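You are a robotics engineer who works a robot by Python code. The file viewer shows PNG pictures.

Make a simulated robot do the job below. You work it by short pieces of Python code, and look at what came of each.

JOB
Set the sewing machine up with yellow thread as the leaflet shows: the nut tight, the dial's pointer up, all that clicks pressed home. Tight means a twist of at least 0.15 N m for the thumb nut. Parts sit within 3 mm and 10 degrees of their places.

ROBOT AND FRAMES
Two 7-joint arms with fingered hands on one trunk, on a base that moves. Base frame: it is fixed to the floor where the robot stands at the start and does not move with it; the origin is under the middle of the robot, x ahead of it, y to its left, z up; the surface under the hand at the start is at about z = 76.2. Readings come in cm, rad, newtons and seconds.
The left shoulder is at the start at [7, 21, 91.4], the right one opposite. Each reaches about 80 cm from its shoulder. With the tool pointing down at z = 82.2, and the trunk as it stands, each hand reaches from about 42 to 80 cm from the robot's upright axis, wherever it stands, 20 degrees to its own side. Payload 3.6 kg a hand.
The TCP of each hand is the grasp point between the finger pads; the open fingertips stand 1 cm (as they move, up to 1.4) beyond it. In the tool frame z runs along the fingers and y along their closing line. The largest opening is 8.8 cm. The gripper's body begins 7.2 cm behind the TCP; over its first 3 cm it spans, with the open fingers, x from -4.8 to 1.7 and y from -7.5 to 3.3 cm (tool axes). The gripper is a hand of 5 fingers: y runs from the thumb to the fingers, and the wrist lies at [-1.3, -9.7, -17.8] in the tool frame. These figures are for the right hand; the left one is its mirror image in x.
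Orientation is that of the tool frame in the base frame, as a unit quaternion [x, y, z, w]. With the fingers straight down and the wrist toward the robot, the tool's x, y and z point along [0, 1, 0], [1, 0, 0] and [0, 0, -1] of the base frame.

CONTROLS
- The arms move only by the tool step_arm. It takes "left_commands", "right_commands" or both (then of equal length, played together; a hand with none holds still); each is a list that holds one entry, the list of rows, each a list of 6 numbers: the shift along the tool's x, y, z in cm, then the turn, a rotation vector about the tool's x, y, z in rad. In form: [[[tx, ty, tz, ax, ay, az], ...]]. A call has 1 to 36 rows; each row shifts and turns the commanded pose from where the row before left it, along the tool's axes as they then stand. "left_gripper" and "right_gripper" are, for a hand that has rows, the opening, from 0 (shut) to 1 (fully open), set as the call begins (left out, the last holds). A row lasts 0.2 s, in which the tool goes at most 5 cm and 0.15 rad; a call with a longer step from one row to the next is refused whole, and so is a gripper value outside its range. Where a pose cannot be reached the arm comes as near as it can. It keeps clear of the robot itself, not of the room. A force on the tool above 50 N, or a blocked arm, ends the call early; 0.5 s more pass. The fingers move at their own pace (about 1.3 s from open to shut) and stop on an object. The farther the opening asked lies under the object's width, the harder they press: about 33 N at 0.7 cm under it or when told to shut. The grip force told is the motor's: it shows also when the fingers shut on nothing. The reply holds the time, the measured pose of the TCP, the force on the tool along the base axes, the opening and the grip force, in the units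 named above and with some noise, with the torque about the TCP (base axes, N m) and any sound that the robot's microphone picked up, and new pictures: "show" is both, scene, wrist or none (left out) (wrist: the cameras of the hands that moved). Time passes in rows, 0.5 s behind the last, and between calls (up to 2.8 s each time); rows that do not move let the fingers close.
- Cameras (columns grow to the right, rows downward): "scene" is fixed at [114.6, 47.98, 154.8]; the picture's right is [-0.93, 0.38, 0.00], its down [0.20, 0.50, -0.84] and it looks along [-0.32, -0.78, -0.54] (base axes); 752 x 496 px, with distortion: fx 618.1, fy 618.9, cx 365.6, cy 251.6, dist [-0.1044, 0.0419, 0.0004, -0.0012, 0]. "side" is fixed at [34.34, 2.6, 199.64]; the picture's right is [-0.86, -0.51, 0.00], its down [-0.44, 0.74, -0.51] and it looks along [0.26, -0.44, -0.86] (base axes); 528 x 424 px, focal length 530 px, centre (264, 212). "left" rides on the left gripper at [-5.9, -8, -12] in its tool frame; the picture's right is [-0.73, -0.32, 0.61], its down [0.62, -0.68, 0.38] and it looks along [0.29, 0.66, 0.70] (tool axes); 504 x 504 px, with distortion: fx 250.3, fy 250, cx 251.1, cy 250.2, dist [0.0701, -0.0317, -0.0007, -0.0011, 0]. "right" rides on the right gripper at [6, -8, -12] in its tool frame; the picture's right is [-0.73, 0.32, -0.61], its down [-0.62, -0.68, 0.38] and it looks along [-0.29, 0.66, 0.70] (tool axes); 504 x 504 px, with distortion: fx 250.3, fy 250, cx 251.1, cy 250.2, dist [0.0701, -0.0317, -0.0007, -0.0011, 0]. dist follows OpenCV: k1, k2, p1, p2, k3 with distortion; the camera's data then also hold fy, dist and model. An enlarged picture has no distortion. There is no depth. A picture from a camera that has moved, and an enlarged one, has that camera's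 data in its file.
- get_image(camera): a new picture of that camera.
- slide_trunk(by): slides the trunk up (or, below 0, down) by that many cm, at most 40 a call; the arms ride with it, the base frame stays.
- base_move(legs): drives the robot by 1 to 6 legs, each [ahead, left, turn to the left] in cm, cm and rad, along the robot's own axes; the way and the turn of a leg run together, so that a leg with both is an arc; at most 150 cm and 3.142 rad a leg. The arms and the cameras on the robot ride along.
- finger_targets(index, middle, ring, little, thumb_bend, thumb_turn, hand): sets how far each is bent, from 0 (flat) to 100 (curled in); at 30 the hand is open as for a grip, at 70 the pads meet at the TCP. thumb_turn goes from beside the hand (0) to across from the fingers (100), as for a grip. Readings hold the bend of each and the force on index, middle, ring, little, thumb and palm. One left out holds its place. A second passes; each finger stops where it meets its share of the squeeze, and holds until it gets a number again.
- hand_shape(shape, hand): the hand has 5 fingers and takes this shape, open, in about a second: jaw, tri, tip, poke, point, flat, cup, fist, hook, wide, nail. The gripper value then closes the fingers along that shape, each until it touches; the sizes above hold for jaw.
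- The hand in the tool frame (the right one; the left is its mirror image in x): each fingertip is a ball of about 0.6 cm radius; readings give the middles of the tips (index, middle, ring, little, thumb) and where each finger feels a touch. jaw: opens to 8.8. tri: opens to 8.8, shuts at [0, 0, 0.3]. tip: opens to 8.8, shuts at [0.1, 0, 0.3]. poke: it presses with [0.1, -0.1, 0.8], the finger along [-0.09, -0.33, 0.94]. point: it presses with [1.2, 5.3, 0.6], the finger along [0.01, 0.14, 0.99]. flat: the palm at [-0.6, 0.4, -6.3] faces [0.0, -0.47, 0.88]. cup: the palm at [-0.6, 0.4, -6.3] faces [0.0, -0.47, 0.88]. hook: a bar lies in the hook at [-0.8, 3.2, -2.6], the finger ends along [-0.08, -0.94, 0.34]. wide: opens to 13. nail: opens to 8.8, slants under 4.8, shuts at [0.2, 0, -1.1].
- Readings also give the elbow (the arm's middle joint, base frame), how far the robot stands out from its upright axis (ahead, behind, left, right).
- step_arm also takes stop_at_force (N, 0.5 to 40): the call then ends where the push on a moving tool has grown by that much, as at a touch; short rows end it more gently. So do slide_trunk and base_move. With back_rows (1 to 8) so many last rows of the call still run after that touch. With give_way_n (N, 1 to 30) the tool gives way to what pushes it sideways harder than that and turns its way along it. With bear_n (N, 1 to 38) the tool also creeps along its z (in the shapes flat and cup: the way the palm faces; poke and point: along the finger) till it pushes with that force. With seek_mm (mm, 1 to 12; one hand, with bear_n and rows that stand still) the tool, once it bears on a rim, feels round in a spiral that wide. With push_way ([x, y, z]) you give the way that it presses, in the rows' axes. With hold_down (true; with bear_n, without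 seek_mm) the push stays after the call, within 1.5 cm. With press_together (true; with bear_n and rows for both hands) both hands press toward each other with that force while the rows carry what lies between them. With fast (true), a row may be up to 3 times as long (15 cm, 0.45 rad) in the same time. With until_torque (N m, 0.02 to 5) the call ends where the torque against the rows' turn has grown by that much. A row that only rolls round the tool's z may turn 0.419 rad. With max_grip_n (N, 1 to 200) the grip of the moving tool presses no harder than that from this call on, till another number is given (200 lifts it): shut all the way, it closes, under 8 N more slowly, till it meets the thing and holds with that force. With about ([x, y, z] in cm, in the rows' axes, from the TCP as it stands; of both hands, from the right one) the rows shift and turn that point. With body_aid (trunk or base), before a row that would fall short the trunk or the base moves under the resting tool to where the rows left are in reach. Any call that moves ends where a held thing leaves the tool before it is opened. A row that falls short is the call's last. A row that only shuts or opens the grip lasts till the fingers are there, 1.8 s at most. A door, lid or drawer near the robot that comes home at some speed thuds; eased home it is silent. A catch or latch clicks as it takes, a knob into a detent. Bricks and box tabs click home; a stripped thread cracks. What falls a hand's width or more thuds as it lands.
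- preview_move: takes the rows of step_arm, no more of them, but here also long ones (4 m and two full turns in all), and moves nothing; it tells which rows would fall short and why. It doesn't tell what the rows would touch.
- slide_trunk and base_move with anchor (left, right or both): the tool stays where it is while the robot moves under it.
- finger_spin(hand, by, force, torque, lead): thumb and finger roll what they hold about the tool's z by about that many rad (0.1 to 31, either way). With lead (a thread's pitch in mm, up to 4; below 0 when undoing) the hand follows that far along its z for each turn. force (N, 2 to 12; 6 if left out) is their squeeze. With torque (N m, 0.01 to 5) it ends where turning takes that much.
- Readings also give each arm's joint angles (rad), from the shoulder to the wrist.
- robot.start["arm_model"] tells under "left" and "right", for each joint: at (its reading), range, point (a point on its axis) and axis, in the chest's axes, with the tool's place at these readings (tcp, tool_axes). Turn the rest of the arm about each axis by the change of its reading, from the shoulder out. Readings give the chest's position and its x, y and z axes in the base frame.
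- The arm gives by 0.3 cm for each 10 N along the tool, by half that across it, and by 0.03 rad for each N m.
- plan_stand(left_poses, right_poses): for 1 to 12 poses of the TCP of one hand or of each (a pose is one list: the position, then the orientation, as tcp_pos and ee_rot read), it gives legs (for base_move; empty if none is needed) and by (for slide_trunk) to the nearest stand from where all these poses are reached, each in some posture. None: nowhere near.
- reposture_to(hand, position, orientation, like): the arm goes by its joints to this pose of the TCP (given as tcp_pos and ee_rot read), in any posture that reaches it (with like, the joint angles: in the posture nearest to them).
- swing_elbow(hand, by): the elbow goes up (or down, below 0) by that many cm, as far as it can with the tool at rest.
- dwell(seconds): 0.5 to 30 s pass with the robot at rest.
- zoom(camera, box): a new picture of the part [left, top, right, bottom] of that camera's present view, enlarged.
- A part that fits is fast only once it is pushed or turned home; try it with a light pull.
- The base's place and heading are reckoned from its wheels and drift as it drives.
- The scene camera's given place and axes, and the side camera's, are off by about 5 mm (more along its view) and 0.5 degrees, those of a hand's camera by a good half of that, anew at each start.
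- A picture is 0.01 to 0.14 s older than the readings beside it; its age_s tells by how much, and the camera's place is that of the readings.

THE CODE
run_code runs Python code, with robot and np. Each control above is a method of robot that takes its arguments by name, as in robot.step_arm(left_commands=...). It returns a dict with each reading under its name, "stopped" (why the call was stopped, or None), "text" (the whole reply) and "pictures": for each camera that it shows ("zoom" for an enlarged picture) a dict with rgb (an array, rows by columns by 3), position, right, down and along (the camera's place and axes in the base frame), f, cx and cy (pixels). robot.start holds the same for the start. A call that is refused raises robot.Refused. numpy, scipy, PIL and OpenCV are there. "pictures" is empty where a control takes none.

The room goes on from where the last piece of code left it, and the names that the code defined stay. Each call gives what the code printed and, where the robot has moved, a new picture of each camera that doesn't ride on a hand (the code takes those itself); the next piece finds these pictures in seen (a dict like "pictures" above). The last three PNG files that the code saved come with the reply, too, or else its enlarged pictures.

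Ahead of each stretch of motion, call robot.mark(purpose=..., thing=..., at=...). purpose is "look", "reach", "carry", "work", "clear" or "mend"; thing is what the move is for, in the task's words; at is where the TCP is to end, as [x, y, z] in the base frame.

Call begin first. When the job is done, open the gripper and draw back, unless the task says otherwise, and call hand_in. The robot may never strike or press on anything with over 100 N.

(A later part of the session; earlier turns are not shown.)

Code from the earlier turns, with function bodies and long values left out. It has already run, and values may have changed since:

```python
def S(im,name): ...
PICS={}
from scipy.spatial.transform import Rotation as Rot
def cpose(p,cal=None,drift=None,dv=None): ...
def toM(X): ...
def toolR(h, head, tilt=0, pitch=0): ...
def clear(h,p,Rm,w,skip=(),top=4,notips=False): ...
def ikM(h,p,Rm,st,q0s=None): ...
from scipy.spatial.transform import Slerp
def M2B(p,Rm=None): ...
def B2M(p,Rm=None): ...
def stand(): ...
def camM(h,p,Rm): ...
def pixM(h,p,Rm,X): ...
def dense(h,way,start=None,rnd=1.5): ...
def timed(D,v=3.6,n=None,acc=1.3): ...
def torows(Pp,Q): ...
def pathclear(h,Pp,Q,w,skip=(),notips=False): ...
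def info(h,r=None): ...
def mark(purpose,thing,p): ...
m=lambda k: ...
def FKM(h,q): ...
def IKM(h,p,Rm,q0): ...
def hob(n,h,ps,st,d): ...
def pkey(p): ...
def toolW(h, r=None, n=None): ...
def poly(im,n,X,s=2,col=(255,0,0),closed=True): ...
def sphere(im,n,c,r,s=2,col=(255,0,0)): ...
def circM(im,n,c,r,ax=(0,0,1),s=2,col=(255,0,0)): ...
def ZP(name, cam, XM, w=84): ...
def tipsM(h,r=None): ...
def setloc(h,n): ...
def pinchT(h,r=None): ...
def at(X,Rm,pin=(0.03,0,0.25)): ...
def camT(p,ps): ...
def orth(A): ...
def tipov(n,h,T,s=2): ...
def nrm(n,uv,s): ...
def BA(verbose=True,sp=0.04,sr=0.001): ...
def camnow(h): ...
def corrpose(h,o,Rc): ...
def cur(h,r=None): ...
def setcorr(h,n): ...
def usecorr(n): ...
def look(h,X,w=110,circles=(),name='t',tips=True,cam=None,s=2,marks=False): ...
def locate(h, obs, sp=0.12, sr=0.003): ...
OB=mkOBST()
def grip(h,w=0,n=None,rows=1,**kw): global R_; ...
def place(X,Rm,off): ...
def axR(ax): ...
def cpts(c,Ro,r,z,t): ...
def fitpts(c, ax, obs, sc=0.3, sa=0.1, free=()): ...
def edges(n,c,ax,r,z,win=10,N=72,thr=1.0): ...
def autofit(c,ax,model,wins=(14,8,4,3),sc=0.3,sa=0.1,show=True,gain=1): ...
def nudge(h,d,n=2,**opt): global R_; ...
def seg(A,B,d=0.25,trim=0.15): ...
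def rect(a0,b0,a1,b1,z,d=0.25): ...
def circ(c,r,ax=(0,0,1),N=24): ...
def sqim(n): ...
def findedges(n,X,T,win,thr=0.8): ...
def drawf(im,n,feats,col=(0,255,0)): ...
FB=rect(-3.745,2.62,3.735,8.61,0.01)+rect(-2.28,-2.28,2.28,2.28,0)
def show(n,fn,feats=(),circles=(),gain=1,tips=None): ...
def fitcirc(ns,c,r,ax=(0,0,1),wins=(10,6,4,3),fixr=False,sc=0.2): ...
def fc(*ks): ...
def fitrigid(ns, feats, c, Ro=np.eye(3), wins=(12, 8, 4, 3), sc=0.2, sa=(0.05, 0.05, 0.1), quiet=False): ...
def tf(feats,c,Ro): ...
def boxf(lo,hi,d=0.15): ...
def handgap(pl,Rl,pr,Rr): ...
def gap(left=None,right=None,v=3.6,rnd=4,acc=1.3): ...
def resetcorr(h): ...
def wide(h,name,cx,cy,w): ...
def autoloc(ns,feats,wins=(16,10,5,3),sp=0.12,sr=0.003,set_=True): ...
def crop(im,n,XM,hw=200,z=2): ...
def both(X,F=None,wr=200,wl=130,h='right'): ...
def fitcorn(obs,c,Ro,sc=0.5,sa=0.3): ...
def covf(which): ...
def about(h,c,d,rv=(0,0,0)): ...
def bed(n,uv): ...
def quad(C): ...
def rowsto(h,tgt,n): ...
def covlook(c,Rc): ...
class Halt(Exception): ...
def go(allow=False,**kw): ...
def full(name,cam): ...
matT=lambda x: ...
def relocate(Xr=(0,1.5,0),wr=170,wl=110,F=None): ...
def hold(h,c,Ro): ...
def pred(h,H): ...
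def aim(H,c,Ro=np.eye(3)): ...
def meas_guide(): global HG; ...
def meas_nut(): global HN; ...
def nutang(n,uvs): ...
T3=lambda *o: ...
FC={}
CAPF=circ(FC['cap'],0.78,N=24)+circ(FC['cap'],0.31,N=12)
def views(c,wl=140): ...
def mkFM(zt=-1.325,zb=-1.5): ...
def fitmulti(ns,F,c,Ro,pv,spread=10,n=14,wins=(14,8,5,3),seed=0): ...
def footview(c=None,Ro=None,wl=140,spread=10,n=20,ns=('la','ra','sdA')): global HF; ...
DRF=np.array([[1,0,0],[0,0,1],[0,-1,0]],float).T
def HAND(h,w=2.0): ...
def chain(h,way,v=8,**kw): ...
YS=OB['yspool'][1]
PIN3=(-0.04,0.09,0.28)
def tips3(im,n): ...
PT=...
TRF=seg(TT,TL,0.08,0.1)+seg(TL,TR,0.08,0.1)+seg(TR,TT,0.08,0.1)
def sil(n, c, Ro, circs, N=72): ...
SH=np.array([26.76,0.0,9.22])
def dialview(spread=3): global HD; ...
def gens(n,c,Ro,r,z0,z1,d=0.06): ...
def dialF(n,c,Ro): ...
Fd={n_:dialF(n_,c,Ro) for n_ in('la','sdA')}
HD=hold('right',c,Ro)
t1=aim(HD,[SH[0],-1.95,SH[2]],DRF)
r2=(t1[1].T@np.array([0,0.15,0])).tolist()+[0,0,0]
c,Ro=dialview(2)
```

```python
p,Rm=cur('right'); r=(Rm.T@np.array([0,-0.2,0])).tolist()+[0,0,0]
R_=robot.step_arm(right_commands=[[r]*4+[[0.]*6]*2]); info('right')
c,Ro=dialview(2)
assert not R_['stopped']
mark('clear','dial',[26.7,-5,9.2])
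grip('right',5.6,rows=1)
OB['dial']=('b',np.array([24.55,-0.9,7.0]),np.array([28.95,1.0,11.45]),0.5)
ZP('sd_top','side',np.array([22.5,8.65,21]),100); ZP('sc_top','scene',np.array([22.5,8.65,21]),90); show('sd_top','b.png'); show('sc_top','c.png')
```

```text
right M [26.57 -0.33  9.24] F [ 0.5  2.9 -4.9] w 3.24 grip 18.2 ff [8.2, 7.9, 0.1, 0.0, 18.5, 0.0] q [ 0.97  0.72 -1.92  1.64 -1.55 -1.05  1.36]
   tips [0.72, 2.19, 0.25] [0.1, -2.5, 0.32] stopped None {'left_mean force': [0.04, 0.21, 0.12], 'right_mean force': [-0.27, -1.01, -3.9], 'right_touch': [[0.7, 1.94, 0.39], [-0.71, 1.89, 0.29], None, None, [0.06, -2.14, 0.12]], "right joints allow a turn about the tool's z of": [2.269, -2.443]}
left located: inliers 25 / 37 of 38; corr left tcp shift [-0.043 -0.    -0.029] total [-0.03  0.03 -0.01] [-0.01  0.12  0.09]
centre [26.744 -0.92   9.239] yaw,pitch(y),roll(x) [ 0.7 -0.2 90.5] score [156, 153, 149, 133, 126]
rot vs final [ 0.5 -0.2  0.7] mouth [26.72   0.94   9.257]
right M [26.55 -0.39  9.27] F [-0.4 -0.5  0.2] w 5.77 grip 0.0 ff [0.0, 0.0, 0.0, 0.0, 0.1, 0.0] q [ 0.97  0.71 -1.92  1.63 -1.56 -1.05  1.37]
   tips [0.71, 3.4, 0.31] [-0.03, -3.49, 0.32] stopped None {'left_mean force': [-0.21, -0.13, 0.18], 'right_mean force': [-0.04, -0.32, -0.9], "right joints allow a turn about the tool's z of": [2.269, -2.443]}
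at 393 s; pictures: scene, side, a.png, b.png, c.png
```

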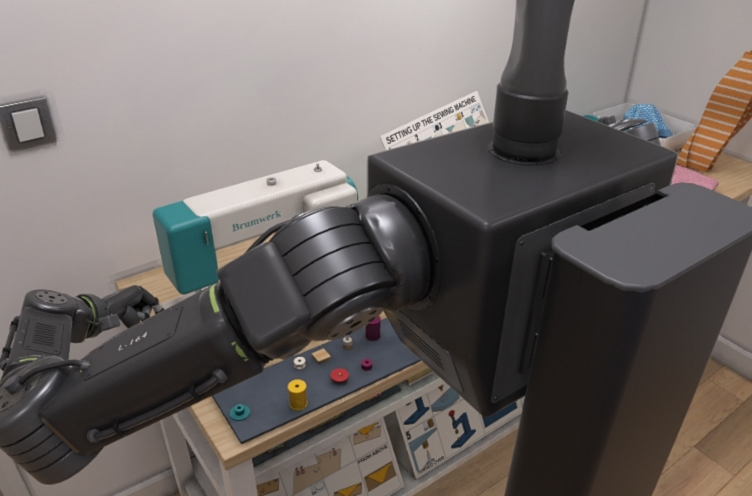

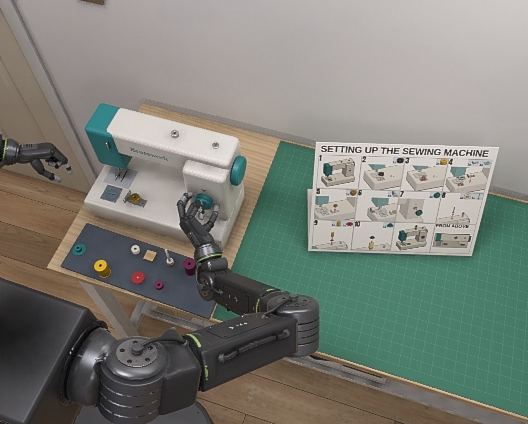

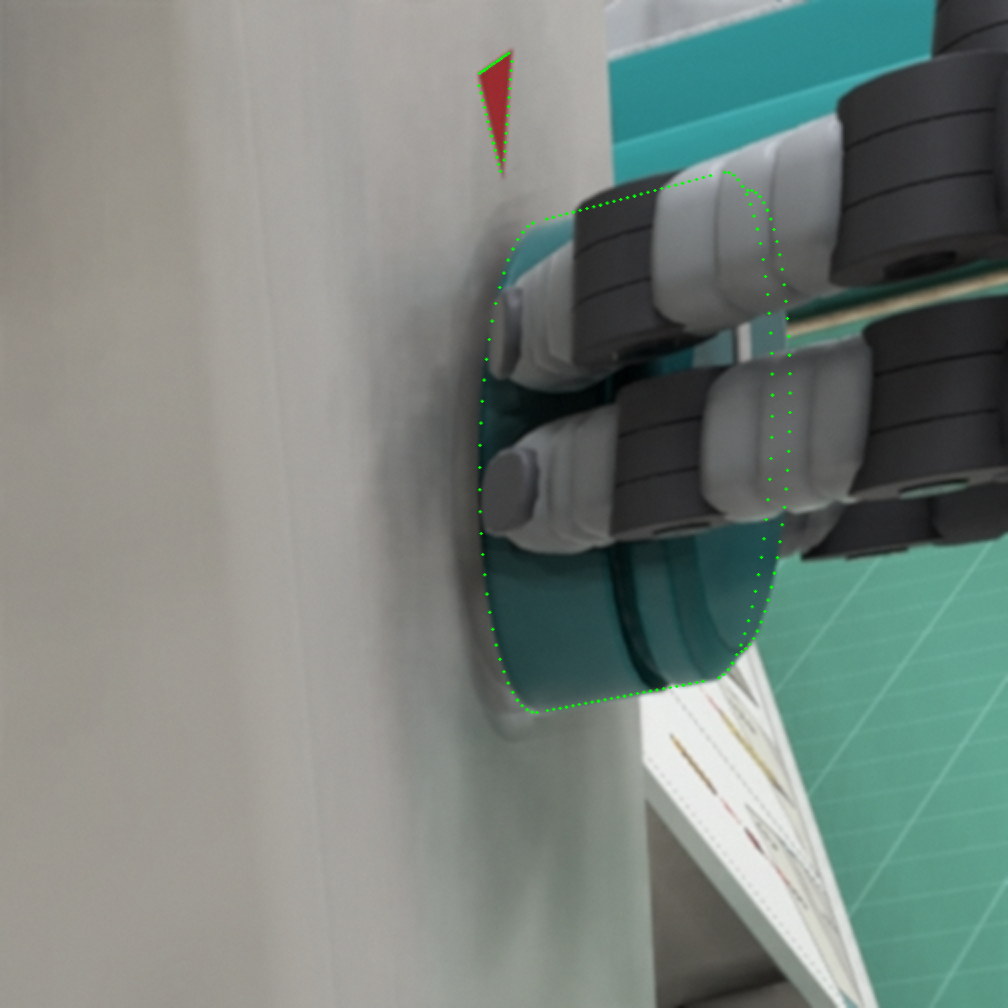

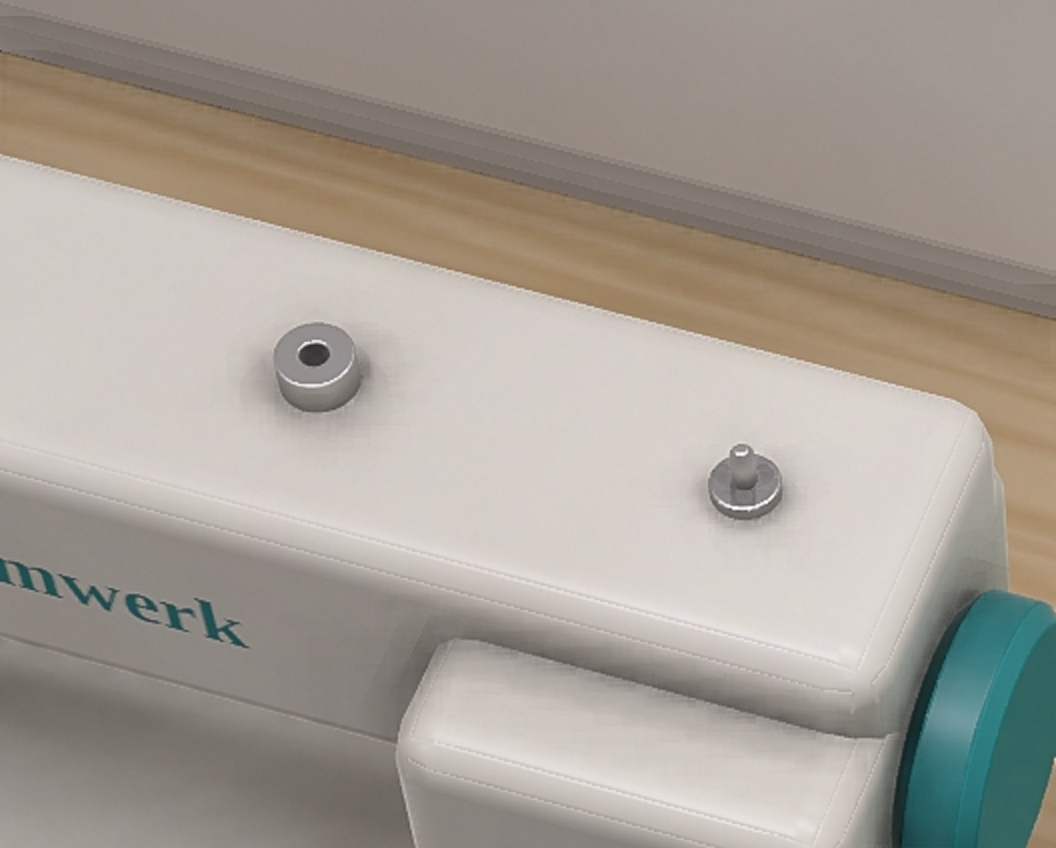

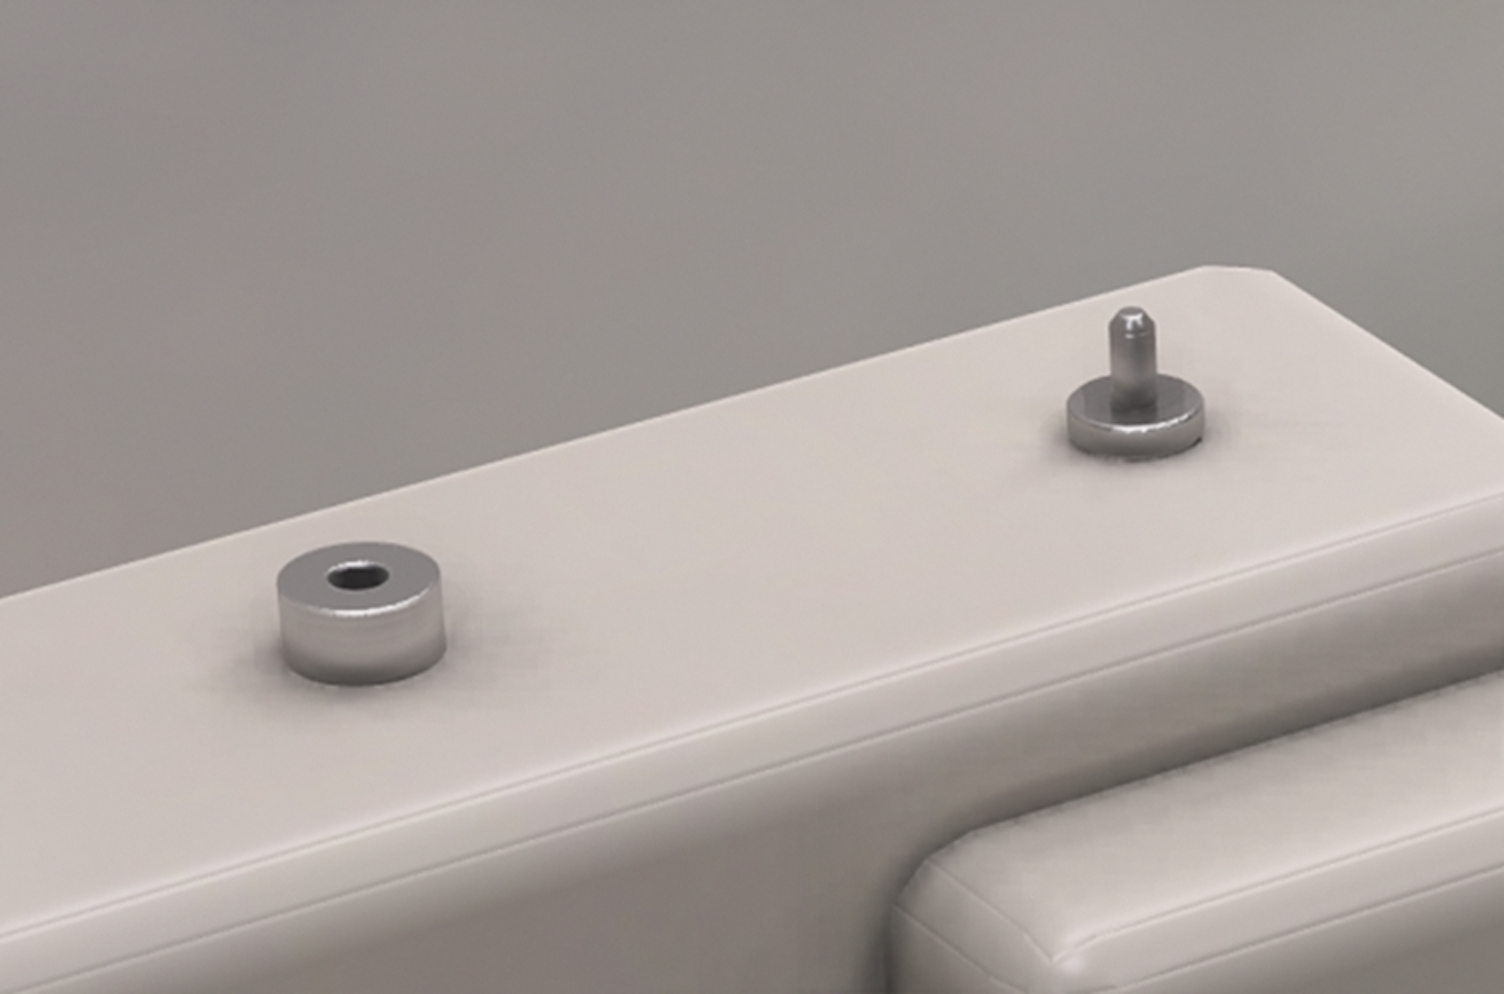

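```python
SO,r,q=fitcirc(['sd_top','sc_top'],[17.5,8.68,21.44],0.82,wins=(8,4,3)); print('socket',SO,r,q,fitcirc(['sd_top','sc_top'],SO,0.3,wins=(6,4,3)))
WD,r,q=fitcirc(['sd_top','sc_top'],[27.54,8.7,20.83],0.7,wins=(8,4,3)); print('winder',WD,r,q,T3(('sd_top',(741,451)),('sc_top',(1131,313))))
ZP('sc_pin','scene',np.array([20.65,-11.38,-3.5]),70); ZP('sd_pin','side',np.array([20.65,-11.38,-2.5]),56)
look('left',[20.65,-11.38,-2.5],84,name='l_pin')
C2=[([20.65,-11.38,-4.43],0.8),([20.65,-11.38,1.8],0.32),([20.65,-11.38,-5.2],1.0)]
show('sc_pin','a.png',circles=C2); show('sd_pin','b.png',circles=C2); show('l_pin','c.png',circles=C2)
st=(16.9,-53.9,89,123.3)
for h in('right','left'):
    for hd in ((90,110,130,150,170) if h=='right' else (10,30,50,70,90)):
        print(h,hd,[round(ikM(h,np.array(X,float),toolR(h,hd,0),st)[0],2) for X in([20.65,-11.4,-4.4],[10.7,-10.8,-5.3],[14.7,-17.9,-4.9],[5.7,-18.8,-2.7],[-3.4,-15.2,-5],[17.5,8.7,22],[17.5,8.7,29.5],[17.5,8.7,33],[27.5,8.7,22])])
```

```text
socket [17.50423711  8.6702002  21.4193062 ] 0.8989522921682165 73/77 (array([17.50583053,  8.6707758 , 21.42562181]), np.float64(0.3204886864815651), '86/89')
winder [27.55080132  8.63381342 20.97002778] 0.7818963701279672 58/66 (array([27.535,  8.675, 21.995]), array([0.02, 0.02]))
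right 90 [np.float64(0.1), np.float64(0.13), np.float64(0.18), np.float64(0.11), np.float64(0.01), np.float64(0.3), np.float64(0.28), np.float64(0.26), np.float64(0.32)]
right 110 [np.float64(0.32), np.float64(0.25), np.float64(0.17), np.float64(0.12), np.float64(0.18), np.float64(0.4), np.float64(0.36), np.float64(0.34), np.float64(0.41)]
right 130 [np.float64(0.56), np.float64(0.49), np.float64(0.38), np.float64(0.25), np.float64(0.29), np.float64(0.45), np.float64(0.39), np.float64(0.36), np.float64(0.45)]
right 150 [np.float64(0.73), np.float64(0.67), np.float64(0.6), np.float64(0.47), np.float64(0.33), np.float64(0.41), np.float64(0.33), np.float64(0.29), np.float64(0.38)]
right 170 [np.float64(0.71), np.float64(0.7), np.float64(0.7), np.float64(0.62), np.float64(0.33), np.float64(0.25), np.float64(0.17), np.float64(0.12), np.float64(0.21)]
left 10 [np.float64(0.7), np.float64(0.73), np.float64(0.66), np.float64(0.52), np.float64(0.75), np.float64(0.27), np.float64(0.19), np.float64(0.14), np.float64(0.25)]
left 30 [np.float64(0.66), np.float64(0.77), np.float64(0.56), np.float64(0.42), np.float64(0.63), np.float64(0.42), np.float64(0.34), np.float64(0.3), np.float64(0.42)]
left 50 [np.float64(0.47), np.float64(0.62), np.float64(0.44), np.float64(0.34), np.float64(0.53), np.float64(0.45), np.float64(0.39), np.float64(0.36), np.float64(0.44)]
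left 70 [np.float64(0.22), np.float64(0.37), np.float64(0.2), np.float64(0.3), np.float64(0.46), np.float64(0.39), np.float64(0.35), np.float64(0.33), np.float64(0.36)]
left 90 [np.float64(0.12), np.float64(0.12), np.float64(0.19), np.float64(0.1), np.float64(0.34), np.float64(0.29), np.float64(0.27), np.float64(0.26), np.float64(0.25)]
at 393 s; pictures: a.png, b.png, c.png
```

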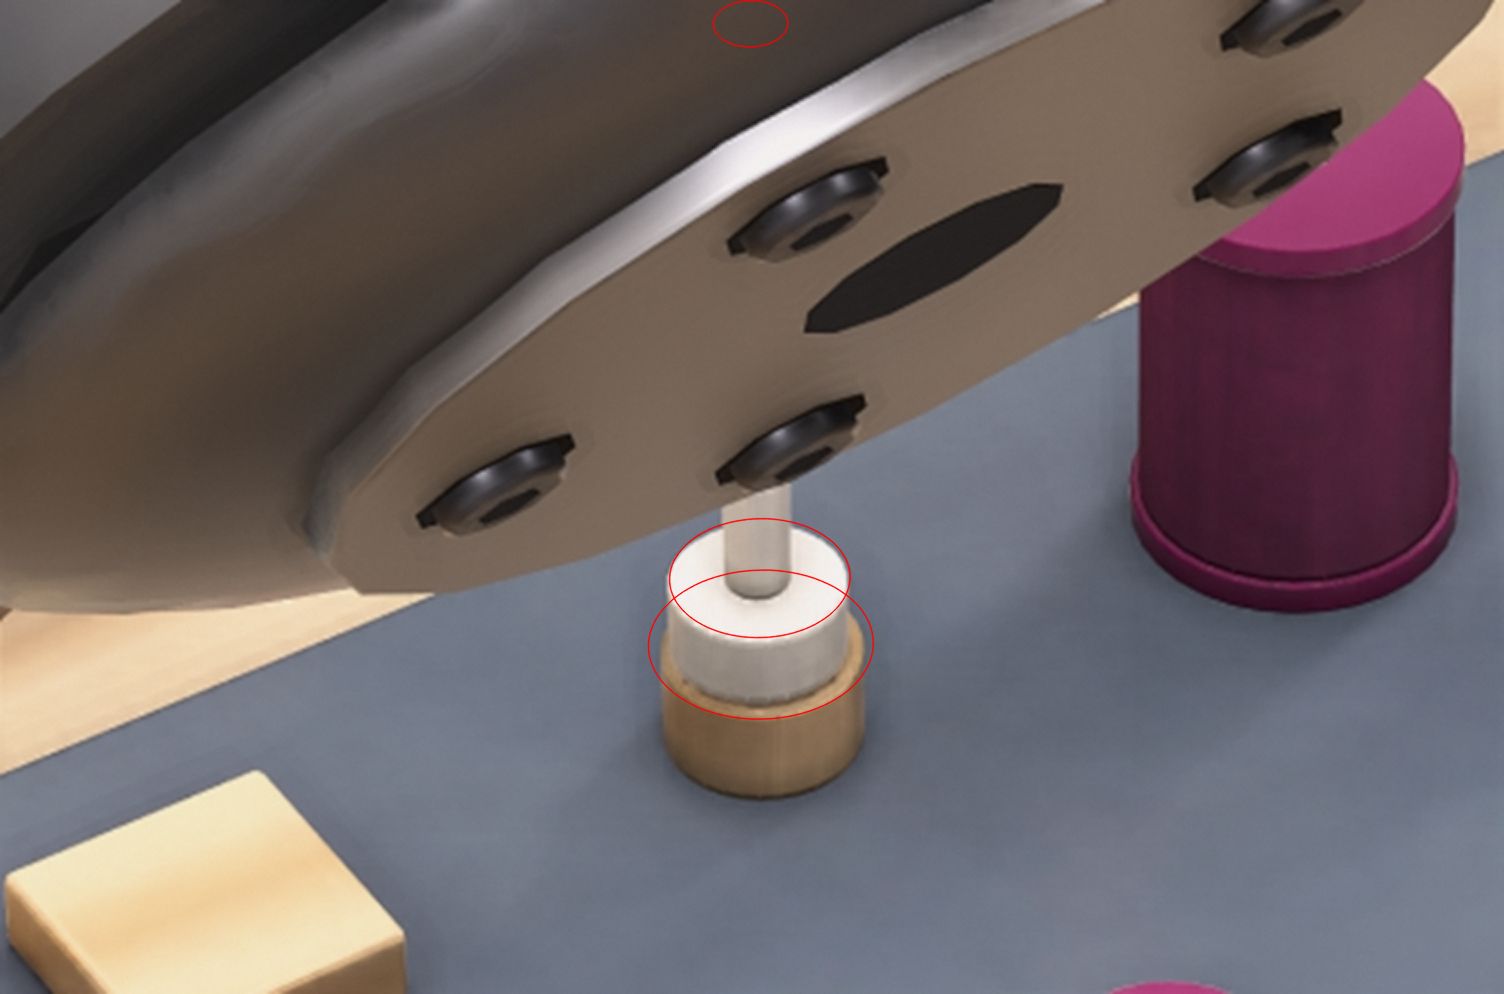

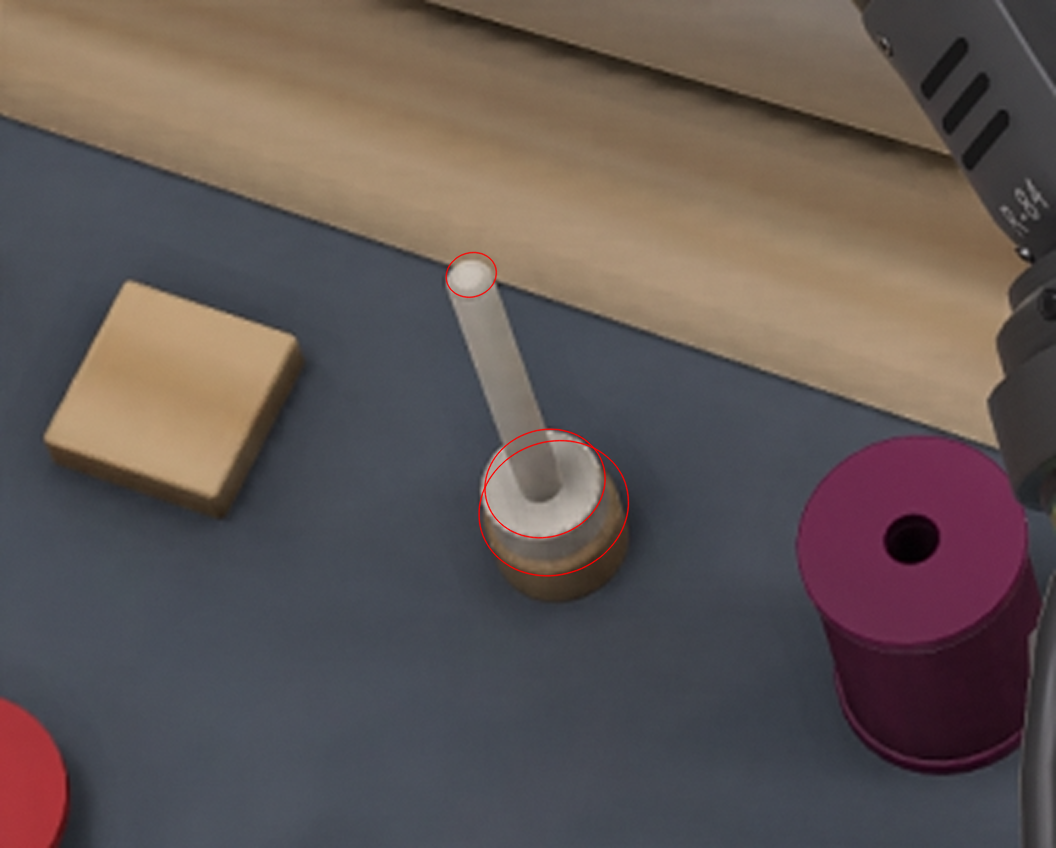

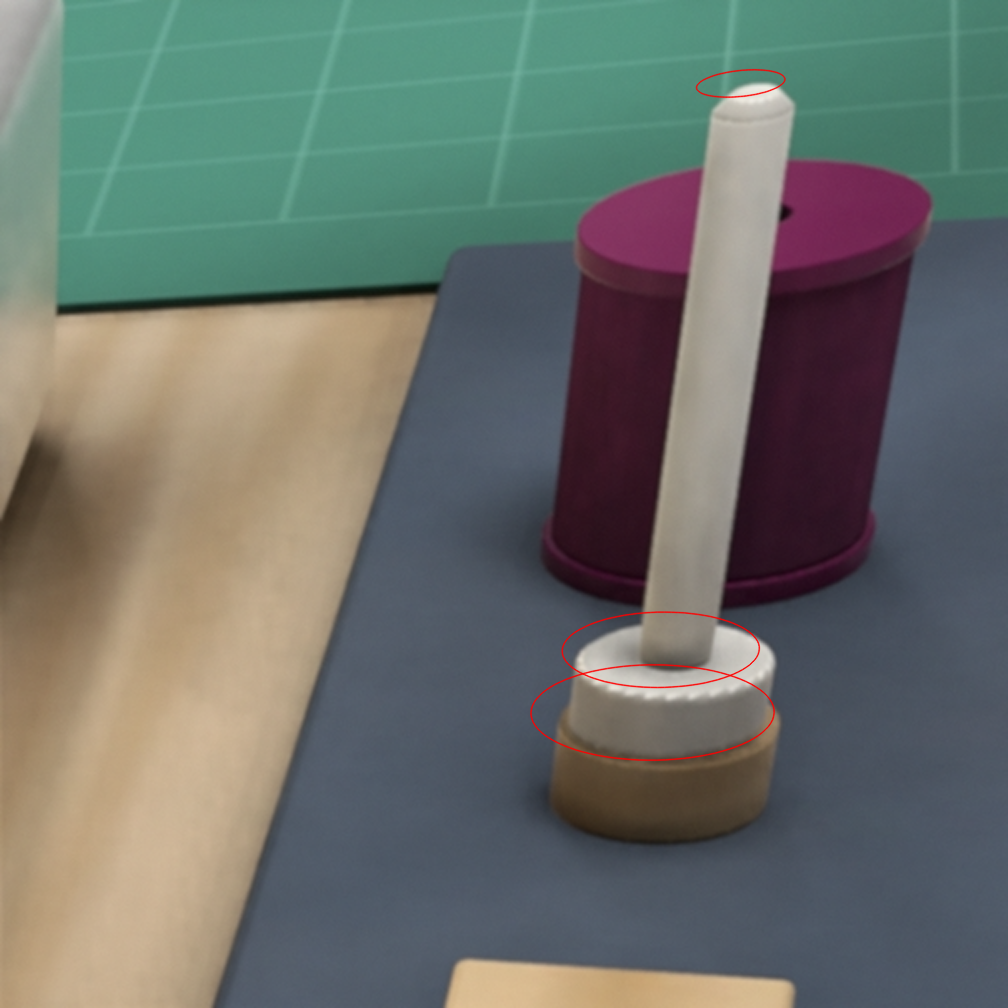

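```python
PC,r,q=fitcirc(['sc_pin','sd_pin'],[20.63,-11.38,-4.43],0.8,wins=(8,4,3)); print(PC,r,q)
look('left',[0,3.5,0],170,name='lm'); autoloc('lm',FB,wins=(22,14,8,4,3))
OB['pin']=('c',PC,0.33,-6.24,1.8); OB['pinbase']=('c',PC,0.9,-6.24,-4.43)
OB['socket']=('c',SO,0.9,20.5,21.43); OB['winder']=('c',WD,0.78,20.5,21.0); OB['spindle']=('c',WD,0.26,20.5,22.0)
for hd in(120,130,140):
    Rm=toolR('right',hd,0); print(hd,clear('right',*at(PC+[0,0,-0.3],Rm,PIN3),2.6,top=5,skip=('pinbase',)))
Rv=toolR('right',132,0); tgP=at(PC+[0,0,-0.3],Rv,PIN3)
p,Rm=cur('right'); sl=Slerp([0,1],Rot.from_matrix([Rm,Rv]))
Rw=[(p+[0,-3,0.3],Rm),(np.array([24.5,-8,9.5]),sl(0.35).as_matrix()),(tgP[0]+[0,0,10],sl(0.95).as_matrix()),(tgP[0]+[0,0,8],Rv)]
go(right=Rw,rnd=2,dry=True)
print(chain('right',Rw+[tgP,(tgP[0]+[0,0,9],Rv),(np.array([18,-6,24.]),Rv),(np.array([17.5,8.7,25.]),Rv),(np.array([17.5,8.7,22.]),Rv)]))
```

```text
[ 20.60499625 -11.41227125  -4.44410562] 0.8039219740006783 83/85
left located: inliers 144 / 154 of 176; corr left tcp shift [0.148 0.094 0.006] total [ 0.12  0.12 -0.  ] [-0.04  0.06  0.11]
120 [(0.25, 'pin', 'palm1'), (0.91, 'table', 'idist'), (1.17, 'pspool', 'lmid'), (2.44, 'block', 'idist'), (3.24, 'bed', 'rprox')]
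130 [(0.25, 'pin', 'palm1'), (0.91, 'table', 'idist'), (1.62, 'pspool', 'lmid'), (2.19, 'block', 'idist'), (2.89, 'bed', 'lprox')]
140 [(0.25, 'pin', 'palm1'), (0.91, 'table', 'idist'), (1.85, 'pspool', 'tprox'), (1.98, 'block', 'idist'), (2.61, 'bed', 'lprox')]
right 18 rows [(0.11, 'dial', 'tdist', 0), (0.63, 'col', 'tdist', 0), (2.78, 'pin', 'idist', 104)]
every row is in reach
right fingertips at the last pose, as now bent (base frame): [[87.1, -35.7, 86.3], [86.3, -36.8, 86.2], [82.2, -35.7, 91.3], [81.7, -36.5, 91.9], [81.1, -32.3, 86.3]]
('every row is in reach\nright fingertips at the last pose, as now bent (base frame): [[94.8, -54.6, 104.8], [94.0, -55.8, 104.7], [89.9, -54.6, 109.8], [89.3, -55.4, 110.4], [88.7, -51.2, 104.8]]', 20)
at 393 s; pictures: scene, side, 656_zoom.png
```

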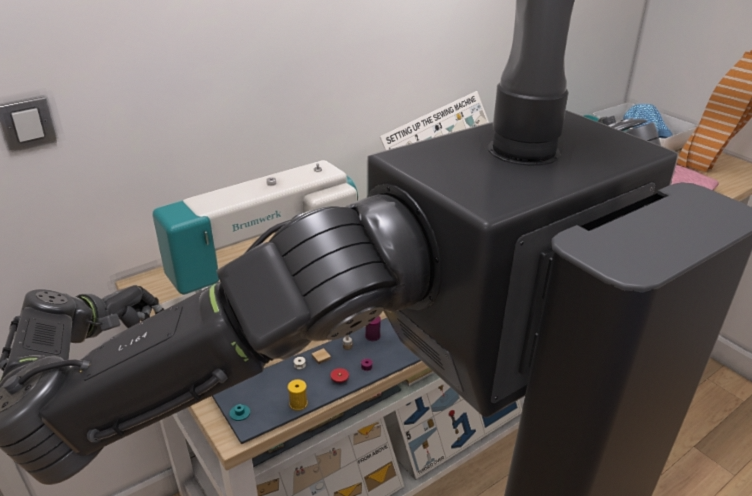

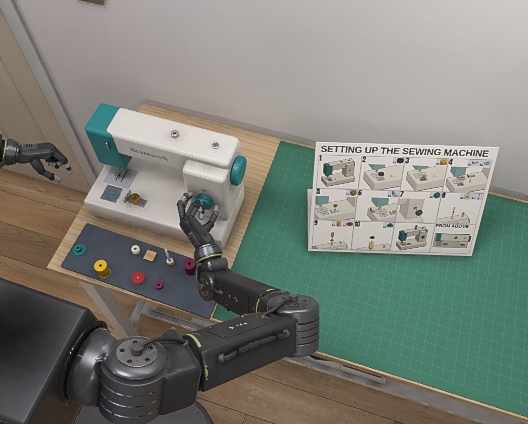

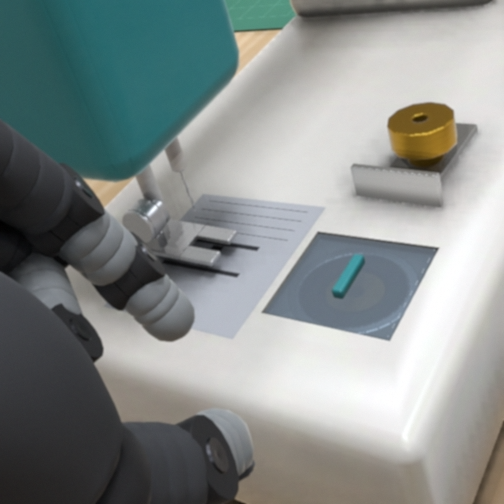

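```python
import inspect
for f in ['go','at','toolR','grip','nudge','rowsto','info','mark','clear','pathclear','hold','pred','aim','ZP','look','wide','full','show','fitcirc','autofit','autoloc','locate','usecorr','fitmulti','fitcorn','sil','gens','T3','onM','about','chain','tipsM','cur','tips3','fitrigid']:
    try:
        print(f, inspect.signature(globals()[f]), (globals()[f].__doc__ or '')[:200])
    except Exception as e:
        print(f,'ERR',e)
print(list(OB.keys()) if isinstance(OB,dict) else OB)
print(cur('right'), cur('left'))
print(Rw)
print(tgP)
```

```text
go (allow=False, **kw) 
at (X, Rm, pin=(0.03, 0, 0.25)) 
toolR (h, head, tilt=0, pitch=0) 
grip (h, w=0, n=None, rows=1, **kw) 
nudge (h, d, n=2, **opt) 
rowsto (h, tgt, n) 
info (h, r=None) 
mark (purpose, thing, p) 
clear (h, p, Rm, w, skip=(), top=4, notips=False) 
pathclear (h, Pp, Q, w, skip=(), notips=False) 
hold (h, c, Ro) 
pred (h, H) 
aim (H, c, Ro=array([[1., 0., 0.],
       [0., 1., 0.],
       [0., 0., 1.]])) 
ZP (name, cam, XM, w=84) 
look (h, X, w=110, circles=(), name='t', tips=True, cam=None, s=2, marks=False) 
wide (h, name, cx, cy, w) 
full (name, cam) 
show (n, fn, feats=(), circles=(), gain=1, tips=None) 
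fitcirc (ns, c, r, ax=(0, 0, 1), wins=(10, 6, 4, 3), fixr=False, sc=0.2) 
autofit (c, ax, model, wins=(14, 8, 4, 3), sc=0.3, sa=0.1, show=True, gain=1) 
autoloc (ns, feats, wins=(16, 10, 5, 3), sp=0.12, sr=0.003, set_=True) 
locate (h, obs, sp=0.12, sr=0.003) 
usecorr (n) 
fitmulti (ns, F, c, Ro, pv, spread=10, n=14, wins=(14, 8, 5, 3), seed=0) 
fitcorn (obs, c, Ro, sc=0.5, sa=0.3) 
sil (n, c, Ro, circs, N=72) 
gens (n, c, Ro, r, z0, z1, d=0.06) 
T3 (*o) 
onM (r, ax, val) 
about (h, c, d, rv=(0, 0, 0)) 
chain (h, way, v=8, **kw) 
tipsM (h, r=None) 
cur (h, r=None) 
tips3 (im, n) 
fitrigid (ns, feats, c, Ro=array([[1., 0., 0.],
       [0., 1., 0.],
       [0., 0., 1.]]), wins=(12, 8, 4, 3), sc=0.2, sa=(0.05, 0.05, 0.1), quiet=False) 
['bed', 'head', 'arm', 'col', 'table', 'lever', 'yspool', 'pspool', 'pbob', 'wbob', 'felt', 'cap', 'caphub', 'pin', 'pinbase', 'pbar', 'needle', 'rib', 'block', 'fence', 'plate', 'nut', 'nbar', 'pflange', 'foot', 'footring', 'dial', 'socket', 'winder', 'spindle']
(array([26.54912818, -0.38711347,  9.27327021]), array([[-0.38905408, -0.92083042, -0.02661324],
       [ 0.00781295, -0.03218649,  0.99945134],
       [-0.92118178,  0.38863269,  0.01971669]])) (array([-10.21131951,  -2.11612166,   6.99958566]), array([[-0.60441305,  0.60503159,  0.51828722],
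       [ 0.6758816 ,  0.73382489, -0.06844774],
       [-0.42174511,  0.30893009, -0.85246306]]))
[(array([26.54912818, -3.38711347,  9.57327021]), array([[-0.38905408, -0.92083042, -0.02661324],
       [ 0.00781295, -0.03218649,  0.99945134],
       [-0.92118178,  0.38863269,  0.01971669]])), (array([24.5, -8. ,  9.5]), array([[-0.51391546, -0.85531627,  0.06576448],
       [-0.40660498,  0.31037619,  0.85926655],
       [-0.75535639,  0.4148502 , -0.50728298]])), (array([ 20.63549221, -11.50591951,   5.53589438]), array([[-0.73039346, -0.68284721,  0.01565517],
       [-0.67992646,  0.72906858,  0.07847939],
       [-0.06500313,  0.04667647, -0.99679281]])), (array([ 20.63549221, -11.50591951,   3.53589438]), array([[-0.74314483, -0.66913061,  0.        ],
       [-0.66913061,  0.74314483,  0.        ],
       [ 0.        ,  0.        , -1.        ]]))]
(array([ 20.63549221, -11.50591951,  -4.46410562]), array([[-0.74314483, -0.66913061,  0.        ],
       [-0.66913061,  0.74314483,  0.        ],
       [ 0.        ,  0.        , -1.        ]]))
at 393 s; pictures: none, as the robot has not moved
```

```python
mark('reach','spool pin',tgP[0])
go(right=Rw,rnd=2,pad=1)
ZP('s1','scene',PC+[0,0,2],150); show('s1','a.png',circles=[(PC,0.8),(PC+[0,0,6.24],0.325)],tips='right')
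im=look('right',PC+[0,0,2],260,circles=[(PC,0.8),(PC+[0,0,6.24],0.3),(PC+[0,0,-0.75],0.8)],name='r1'); S(im,'b.png')
full('r1f','right'); usecorr('r1f'); show('r1f','c.png')
```

```text
right M [ 20.55 -11.59   3.65] F [-0.5 -1.6  0.2] w 5.75 grip 0.0 ff [0.1, 0.1, 0.0, 0.0, 0.0, 0.0] q [ 1.17  0.68 -1.76  2.03  0.56 -0.88  0.93]
   tips [0.71, 3.4, 0.31] [-0.03, -3.49, 0.32] stopped None {"right joints allow a turn about the tool's z of": [0.698, -0.524]}
at 397 s; pictures: scene, side, a.png, b.png, c.png
```

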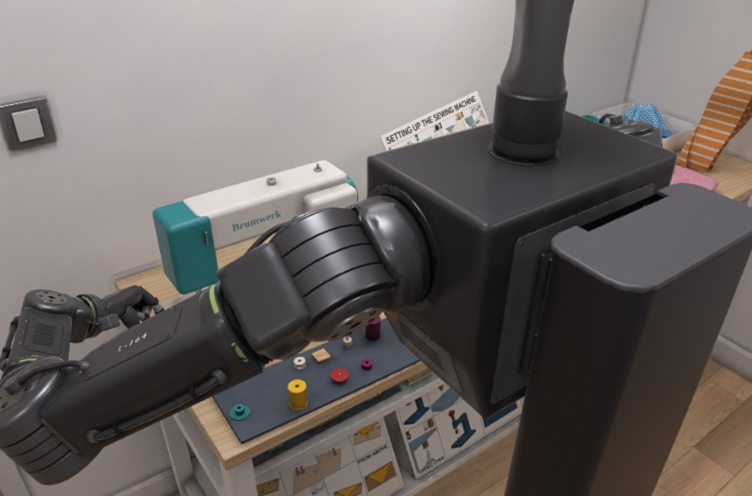

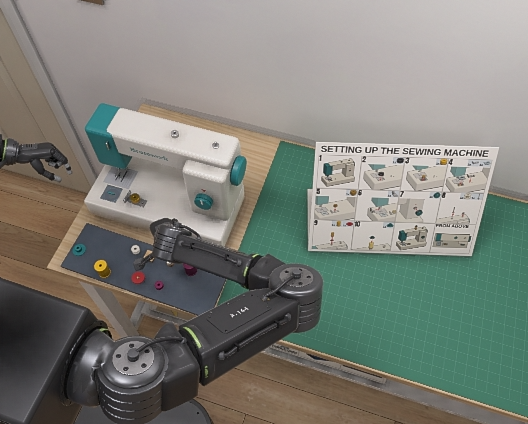

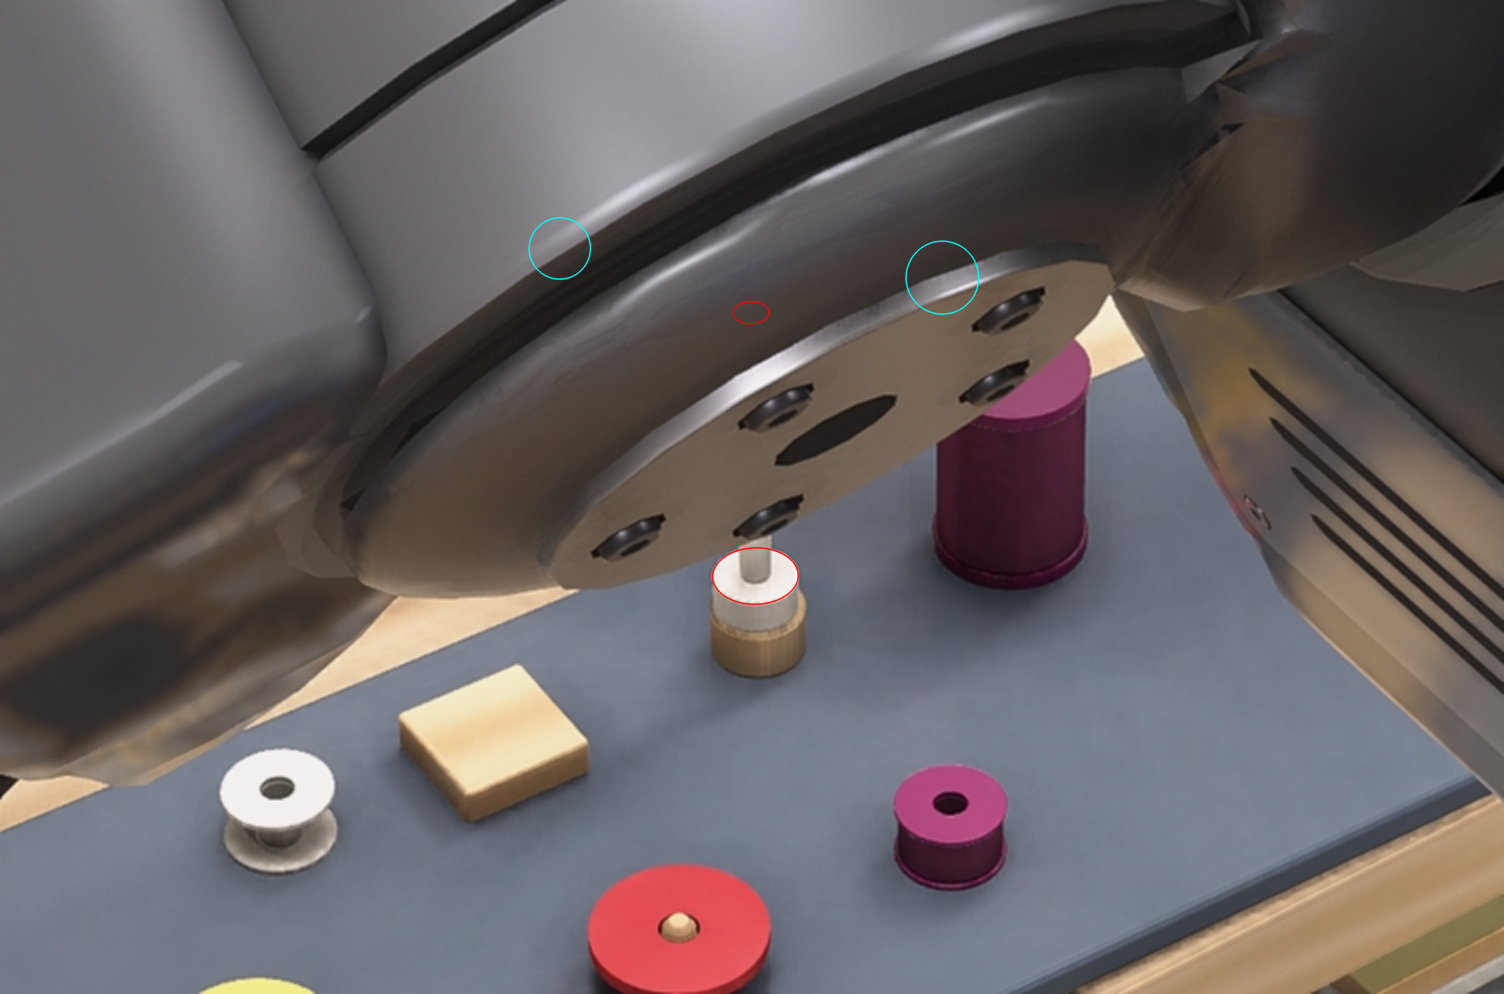

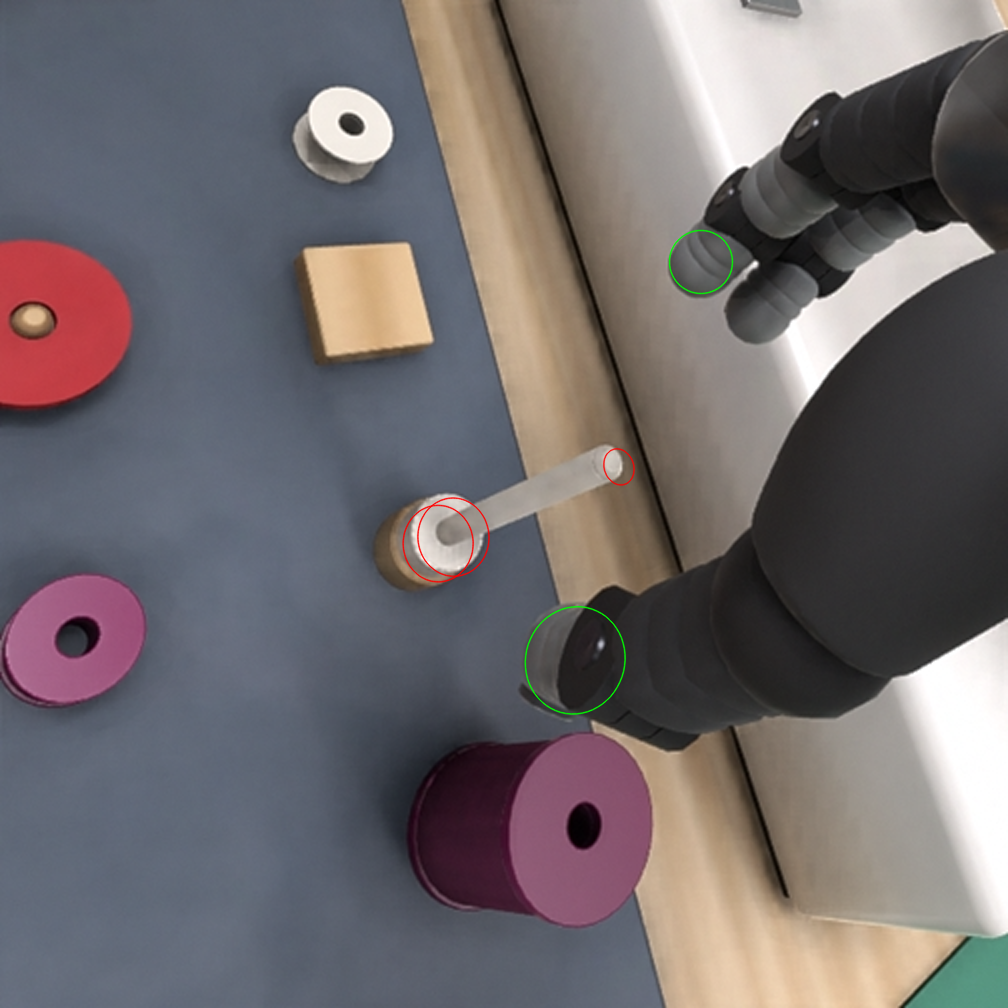

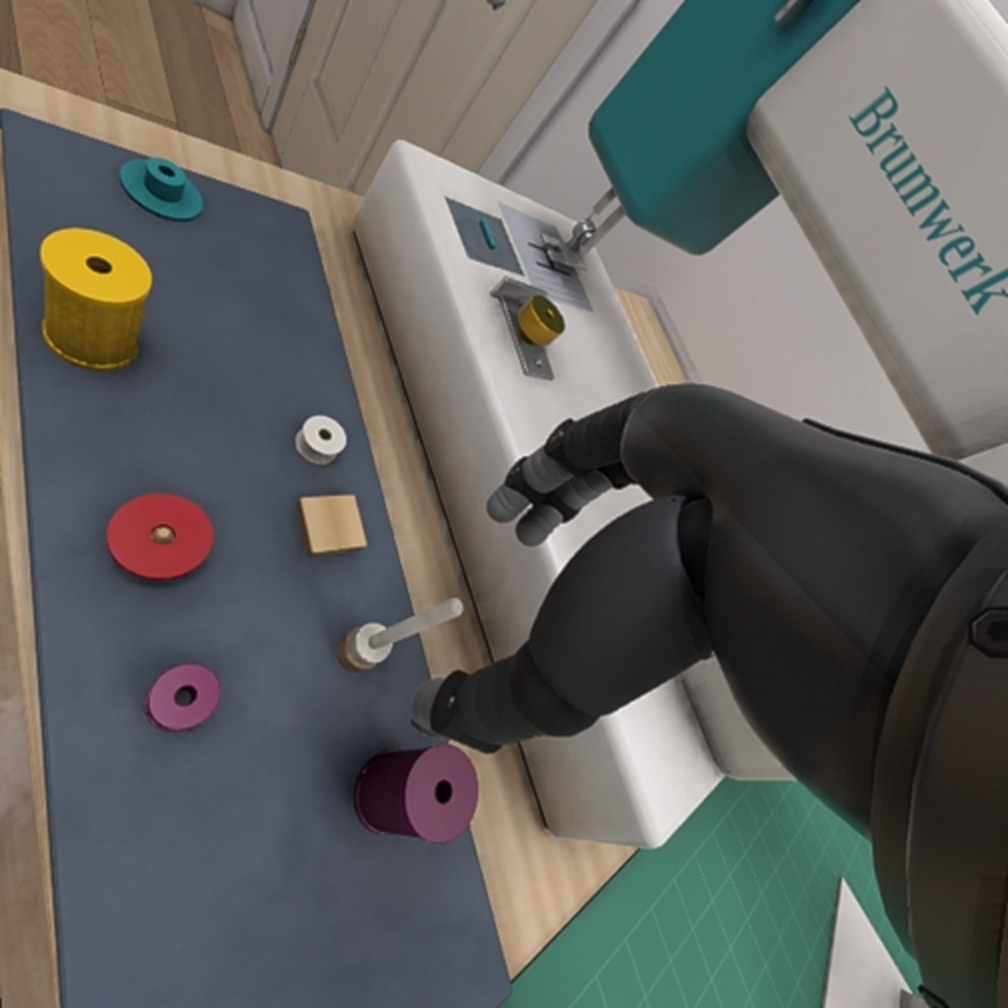

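```python
print(FC if 'FC' in globals() else None)
WB=np.array([10.67,-10.78,-5.02]); FE=np.array([14.72,-17.86,-5.07]); PS=np.array([26.35,-11.58,-1.98])
ZP('r2','right',[0,0,0],110); usecorr('r2')
ZP('r3','right',[12.5,-14,-5],150); usecorr('r3')
ZP('r4','right',[2,-17,-3],130); usecorr('r4')
FM=circ(WB,1.04,(0,0,1),24)+circ(FE,1.61,(0,0,1),24)+circ(PS,1.51,(0,0,1),24)+circ(np.array(YS),1.51,(0,0,1),24)+circ(PC,0.8,(0,0,1),24)+list(CAPF)+list(FB)
autoloc(['r1','r2','r3','r4'],FM)
for n,fn in zip(['r1','r2','r3'],['a.png','b.png','c.png']): show(n,fn,feats=FM,circles=[(PC+[0,0,6.24],0.3)])
print(cur('right'))
```

```text
{'toeA_out': array([-1.992, -8.157, -6.039]), 'toeA_in': array([-2.557, -8.53 , -5.99 ]), 'toeB_in': array([-3.096, -8.868, -6.038]), 'toeB_out': array([-3.661, -9.245, -5.98 ]), 'heelA': array([ -0.025, -11.254,  -6.007]), 'heelB': array([ -1.681, -12.324,  -6.003]), 'midB': array([ -2.863, -10.492,  -6.07 ]), 'ptr_out': array([  1.891, -13.687,  -4.361]), 'ptr_in': array([  1.206, -15.266,  -4.331]), 'cap': array([ -3.37 , -15.156,  -4.854])}
right located: inliers 293 / 317 of 332; corr right tcp shift [0.145 0.069 0.063] total [ 0.05 -0.13 -0.07] [-0.03  0.05  0.1 ]
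(array([ 20.69507226, -11.51685464,   3.71227204]), array([[-7.39446510e-01, -6.73215308e-01, -9.06629639e-05],
       [-6.73212907e-01,  7.39443498e-01,  2.77413380e-03],
       [-1.80054920e-03,  2.11235903e-03, -9.99996148e-01]]))
at 397 s; pictures: a.png, b.png, c.png
```

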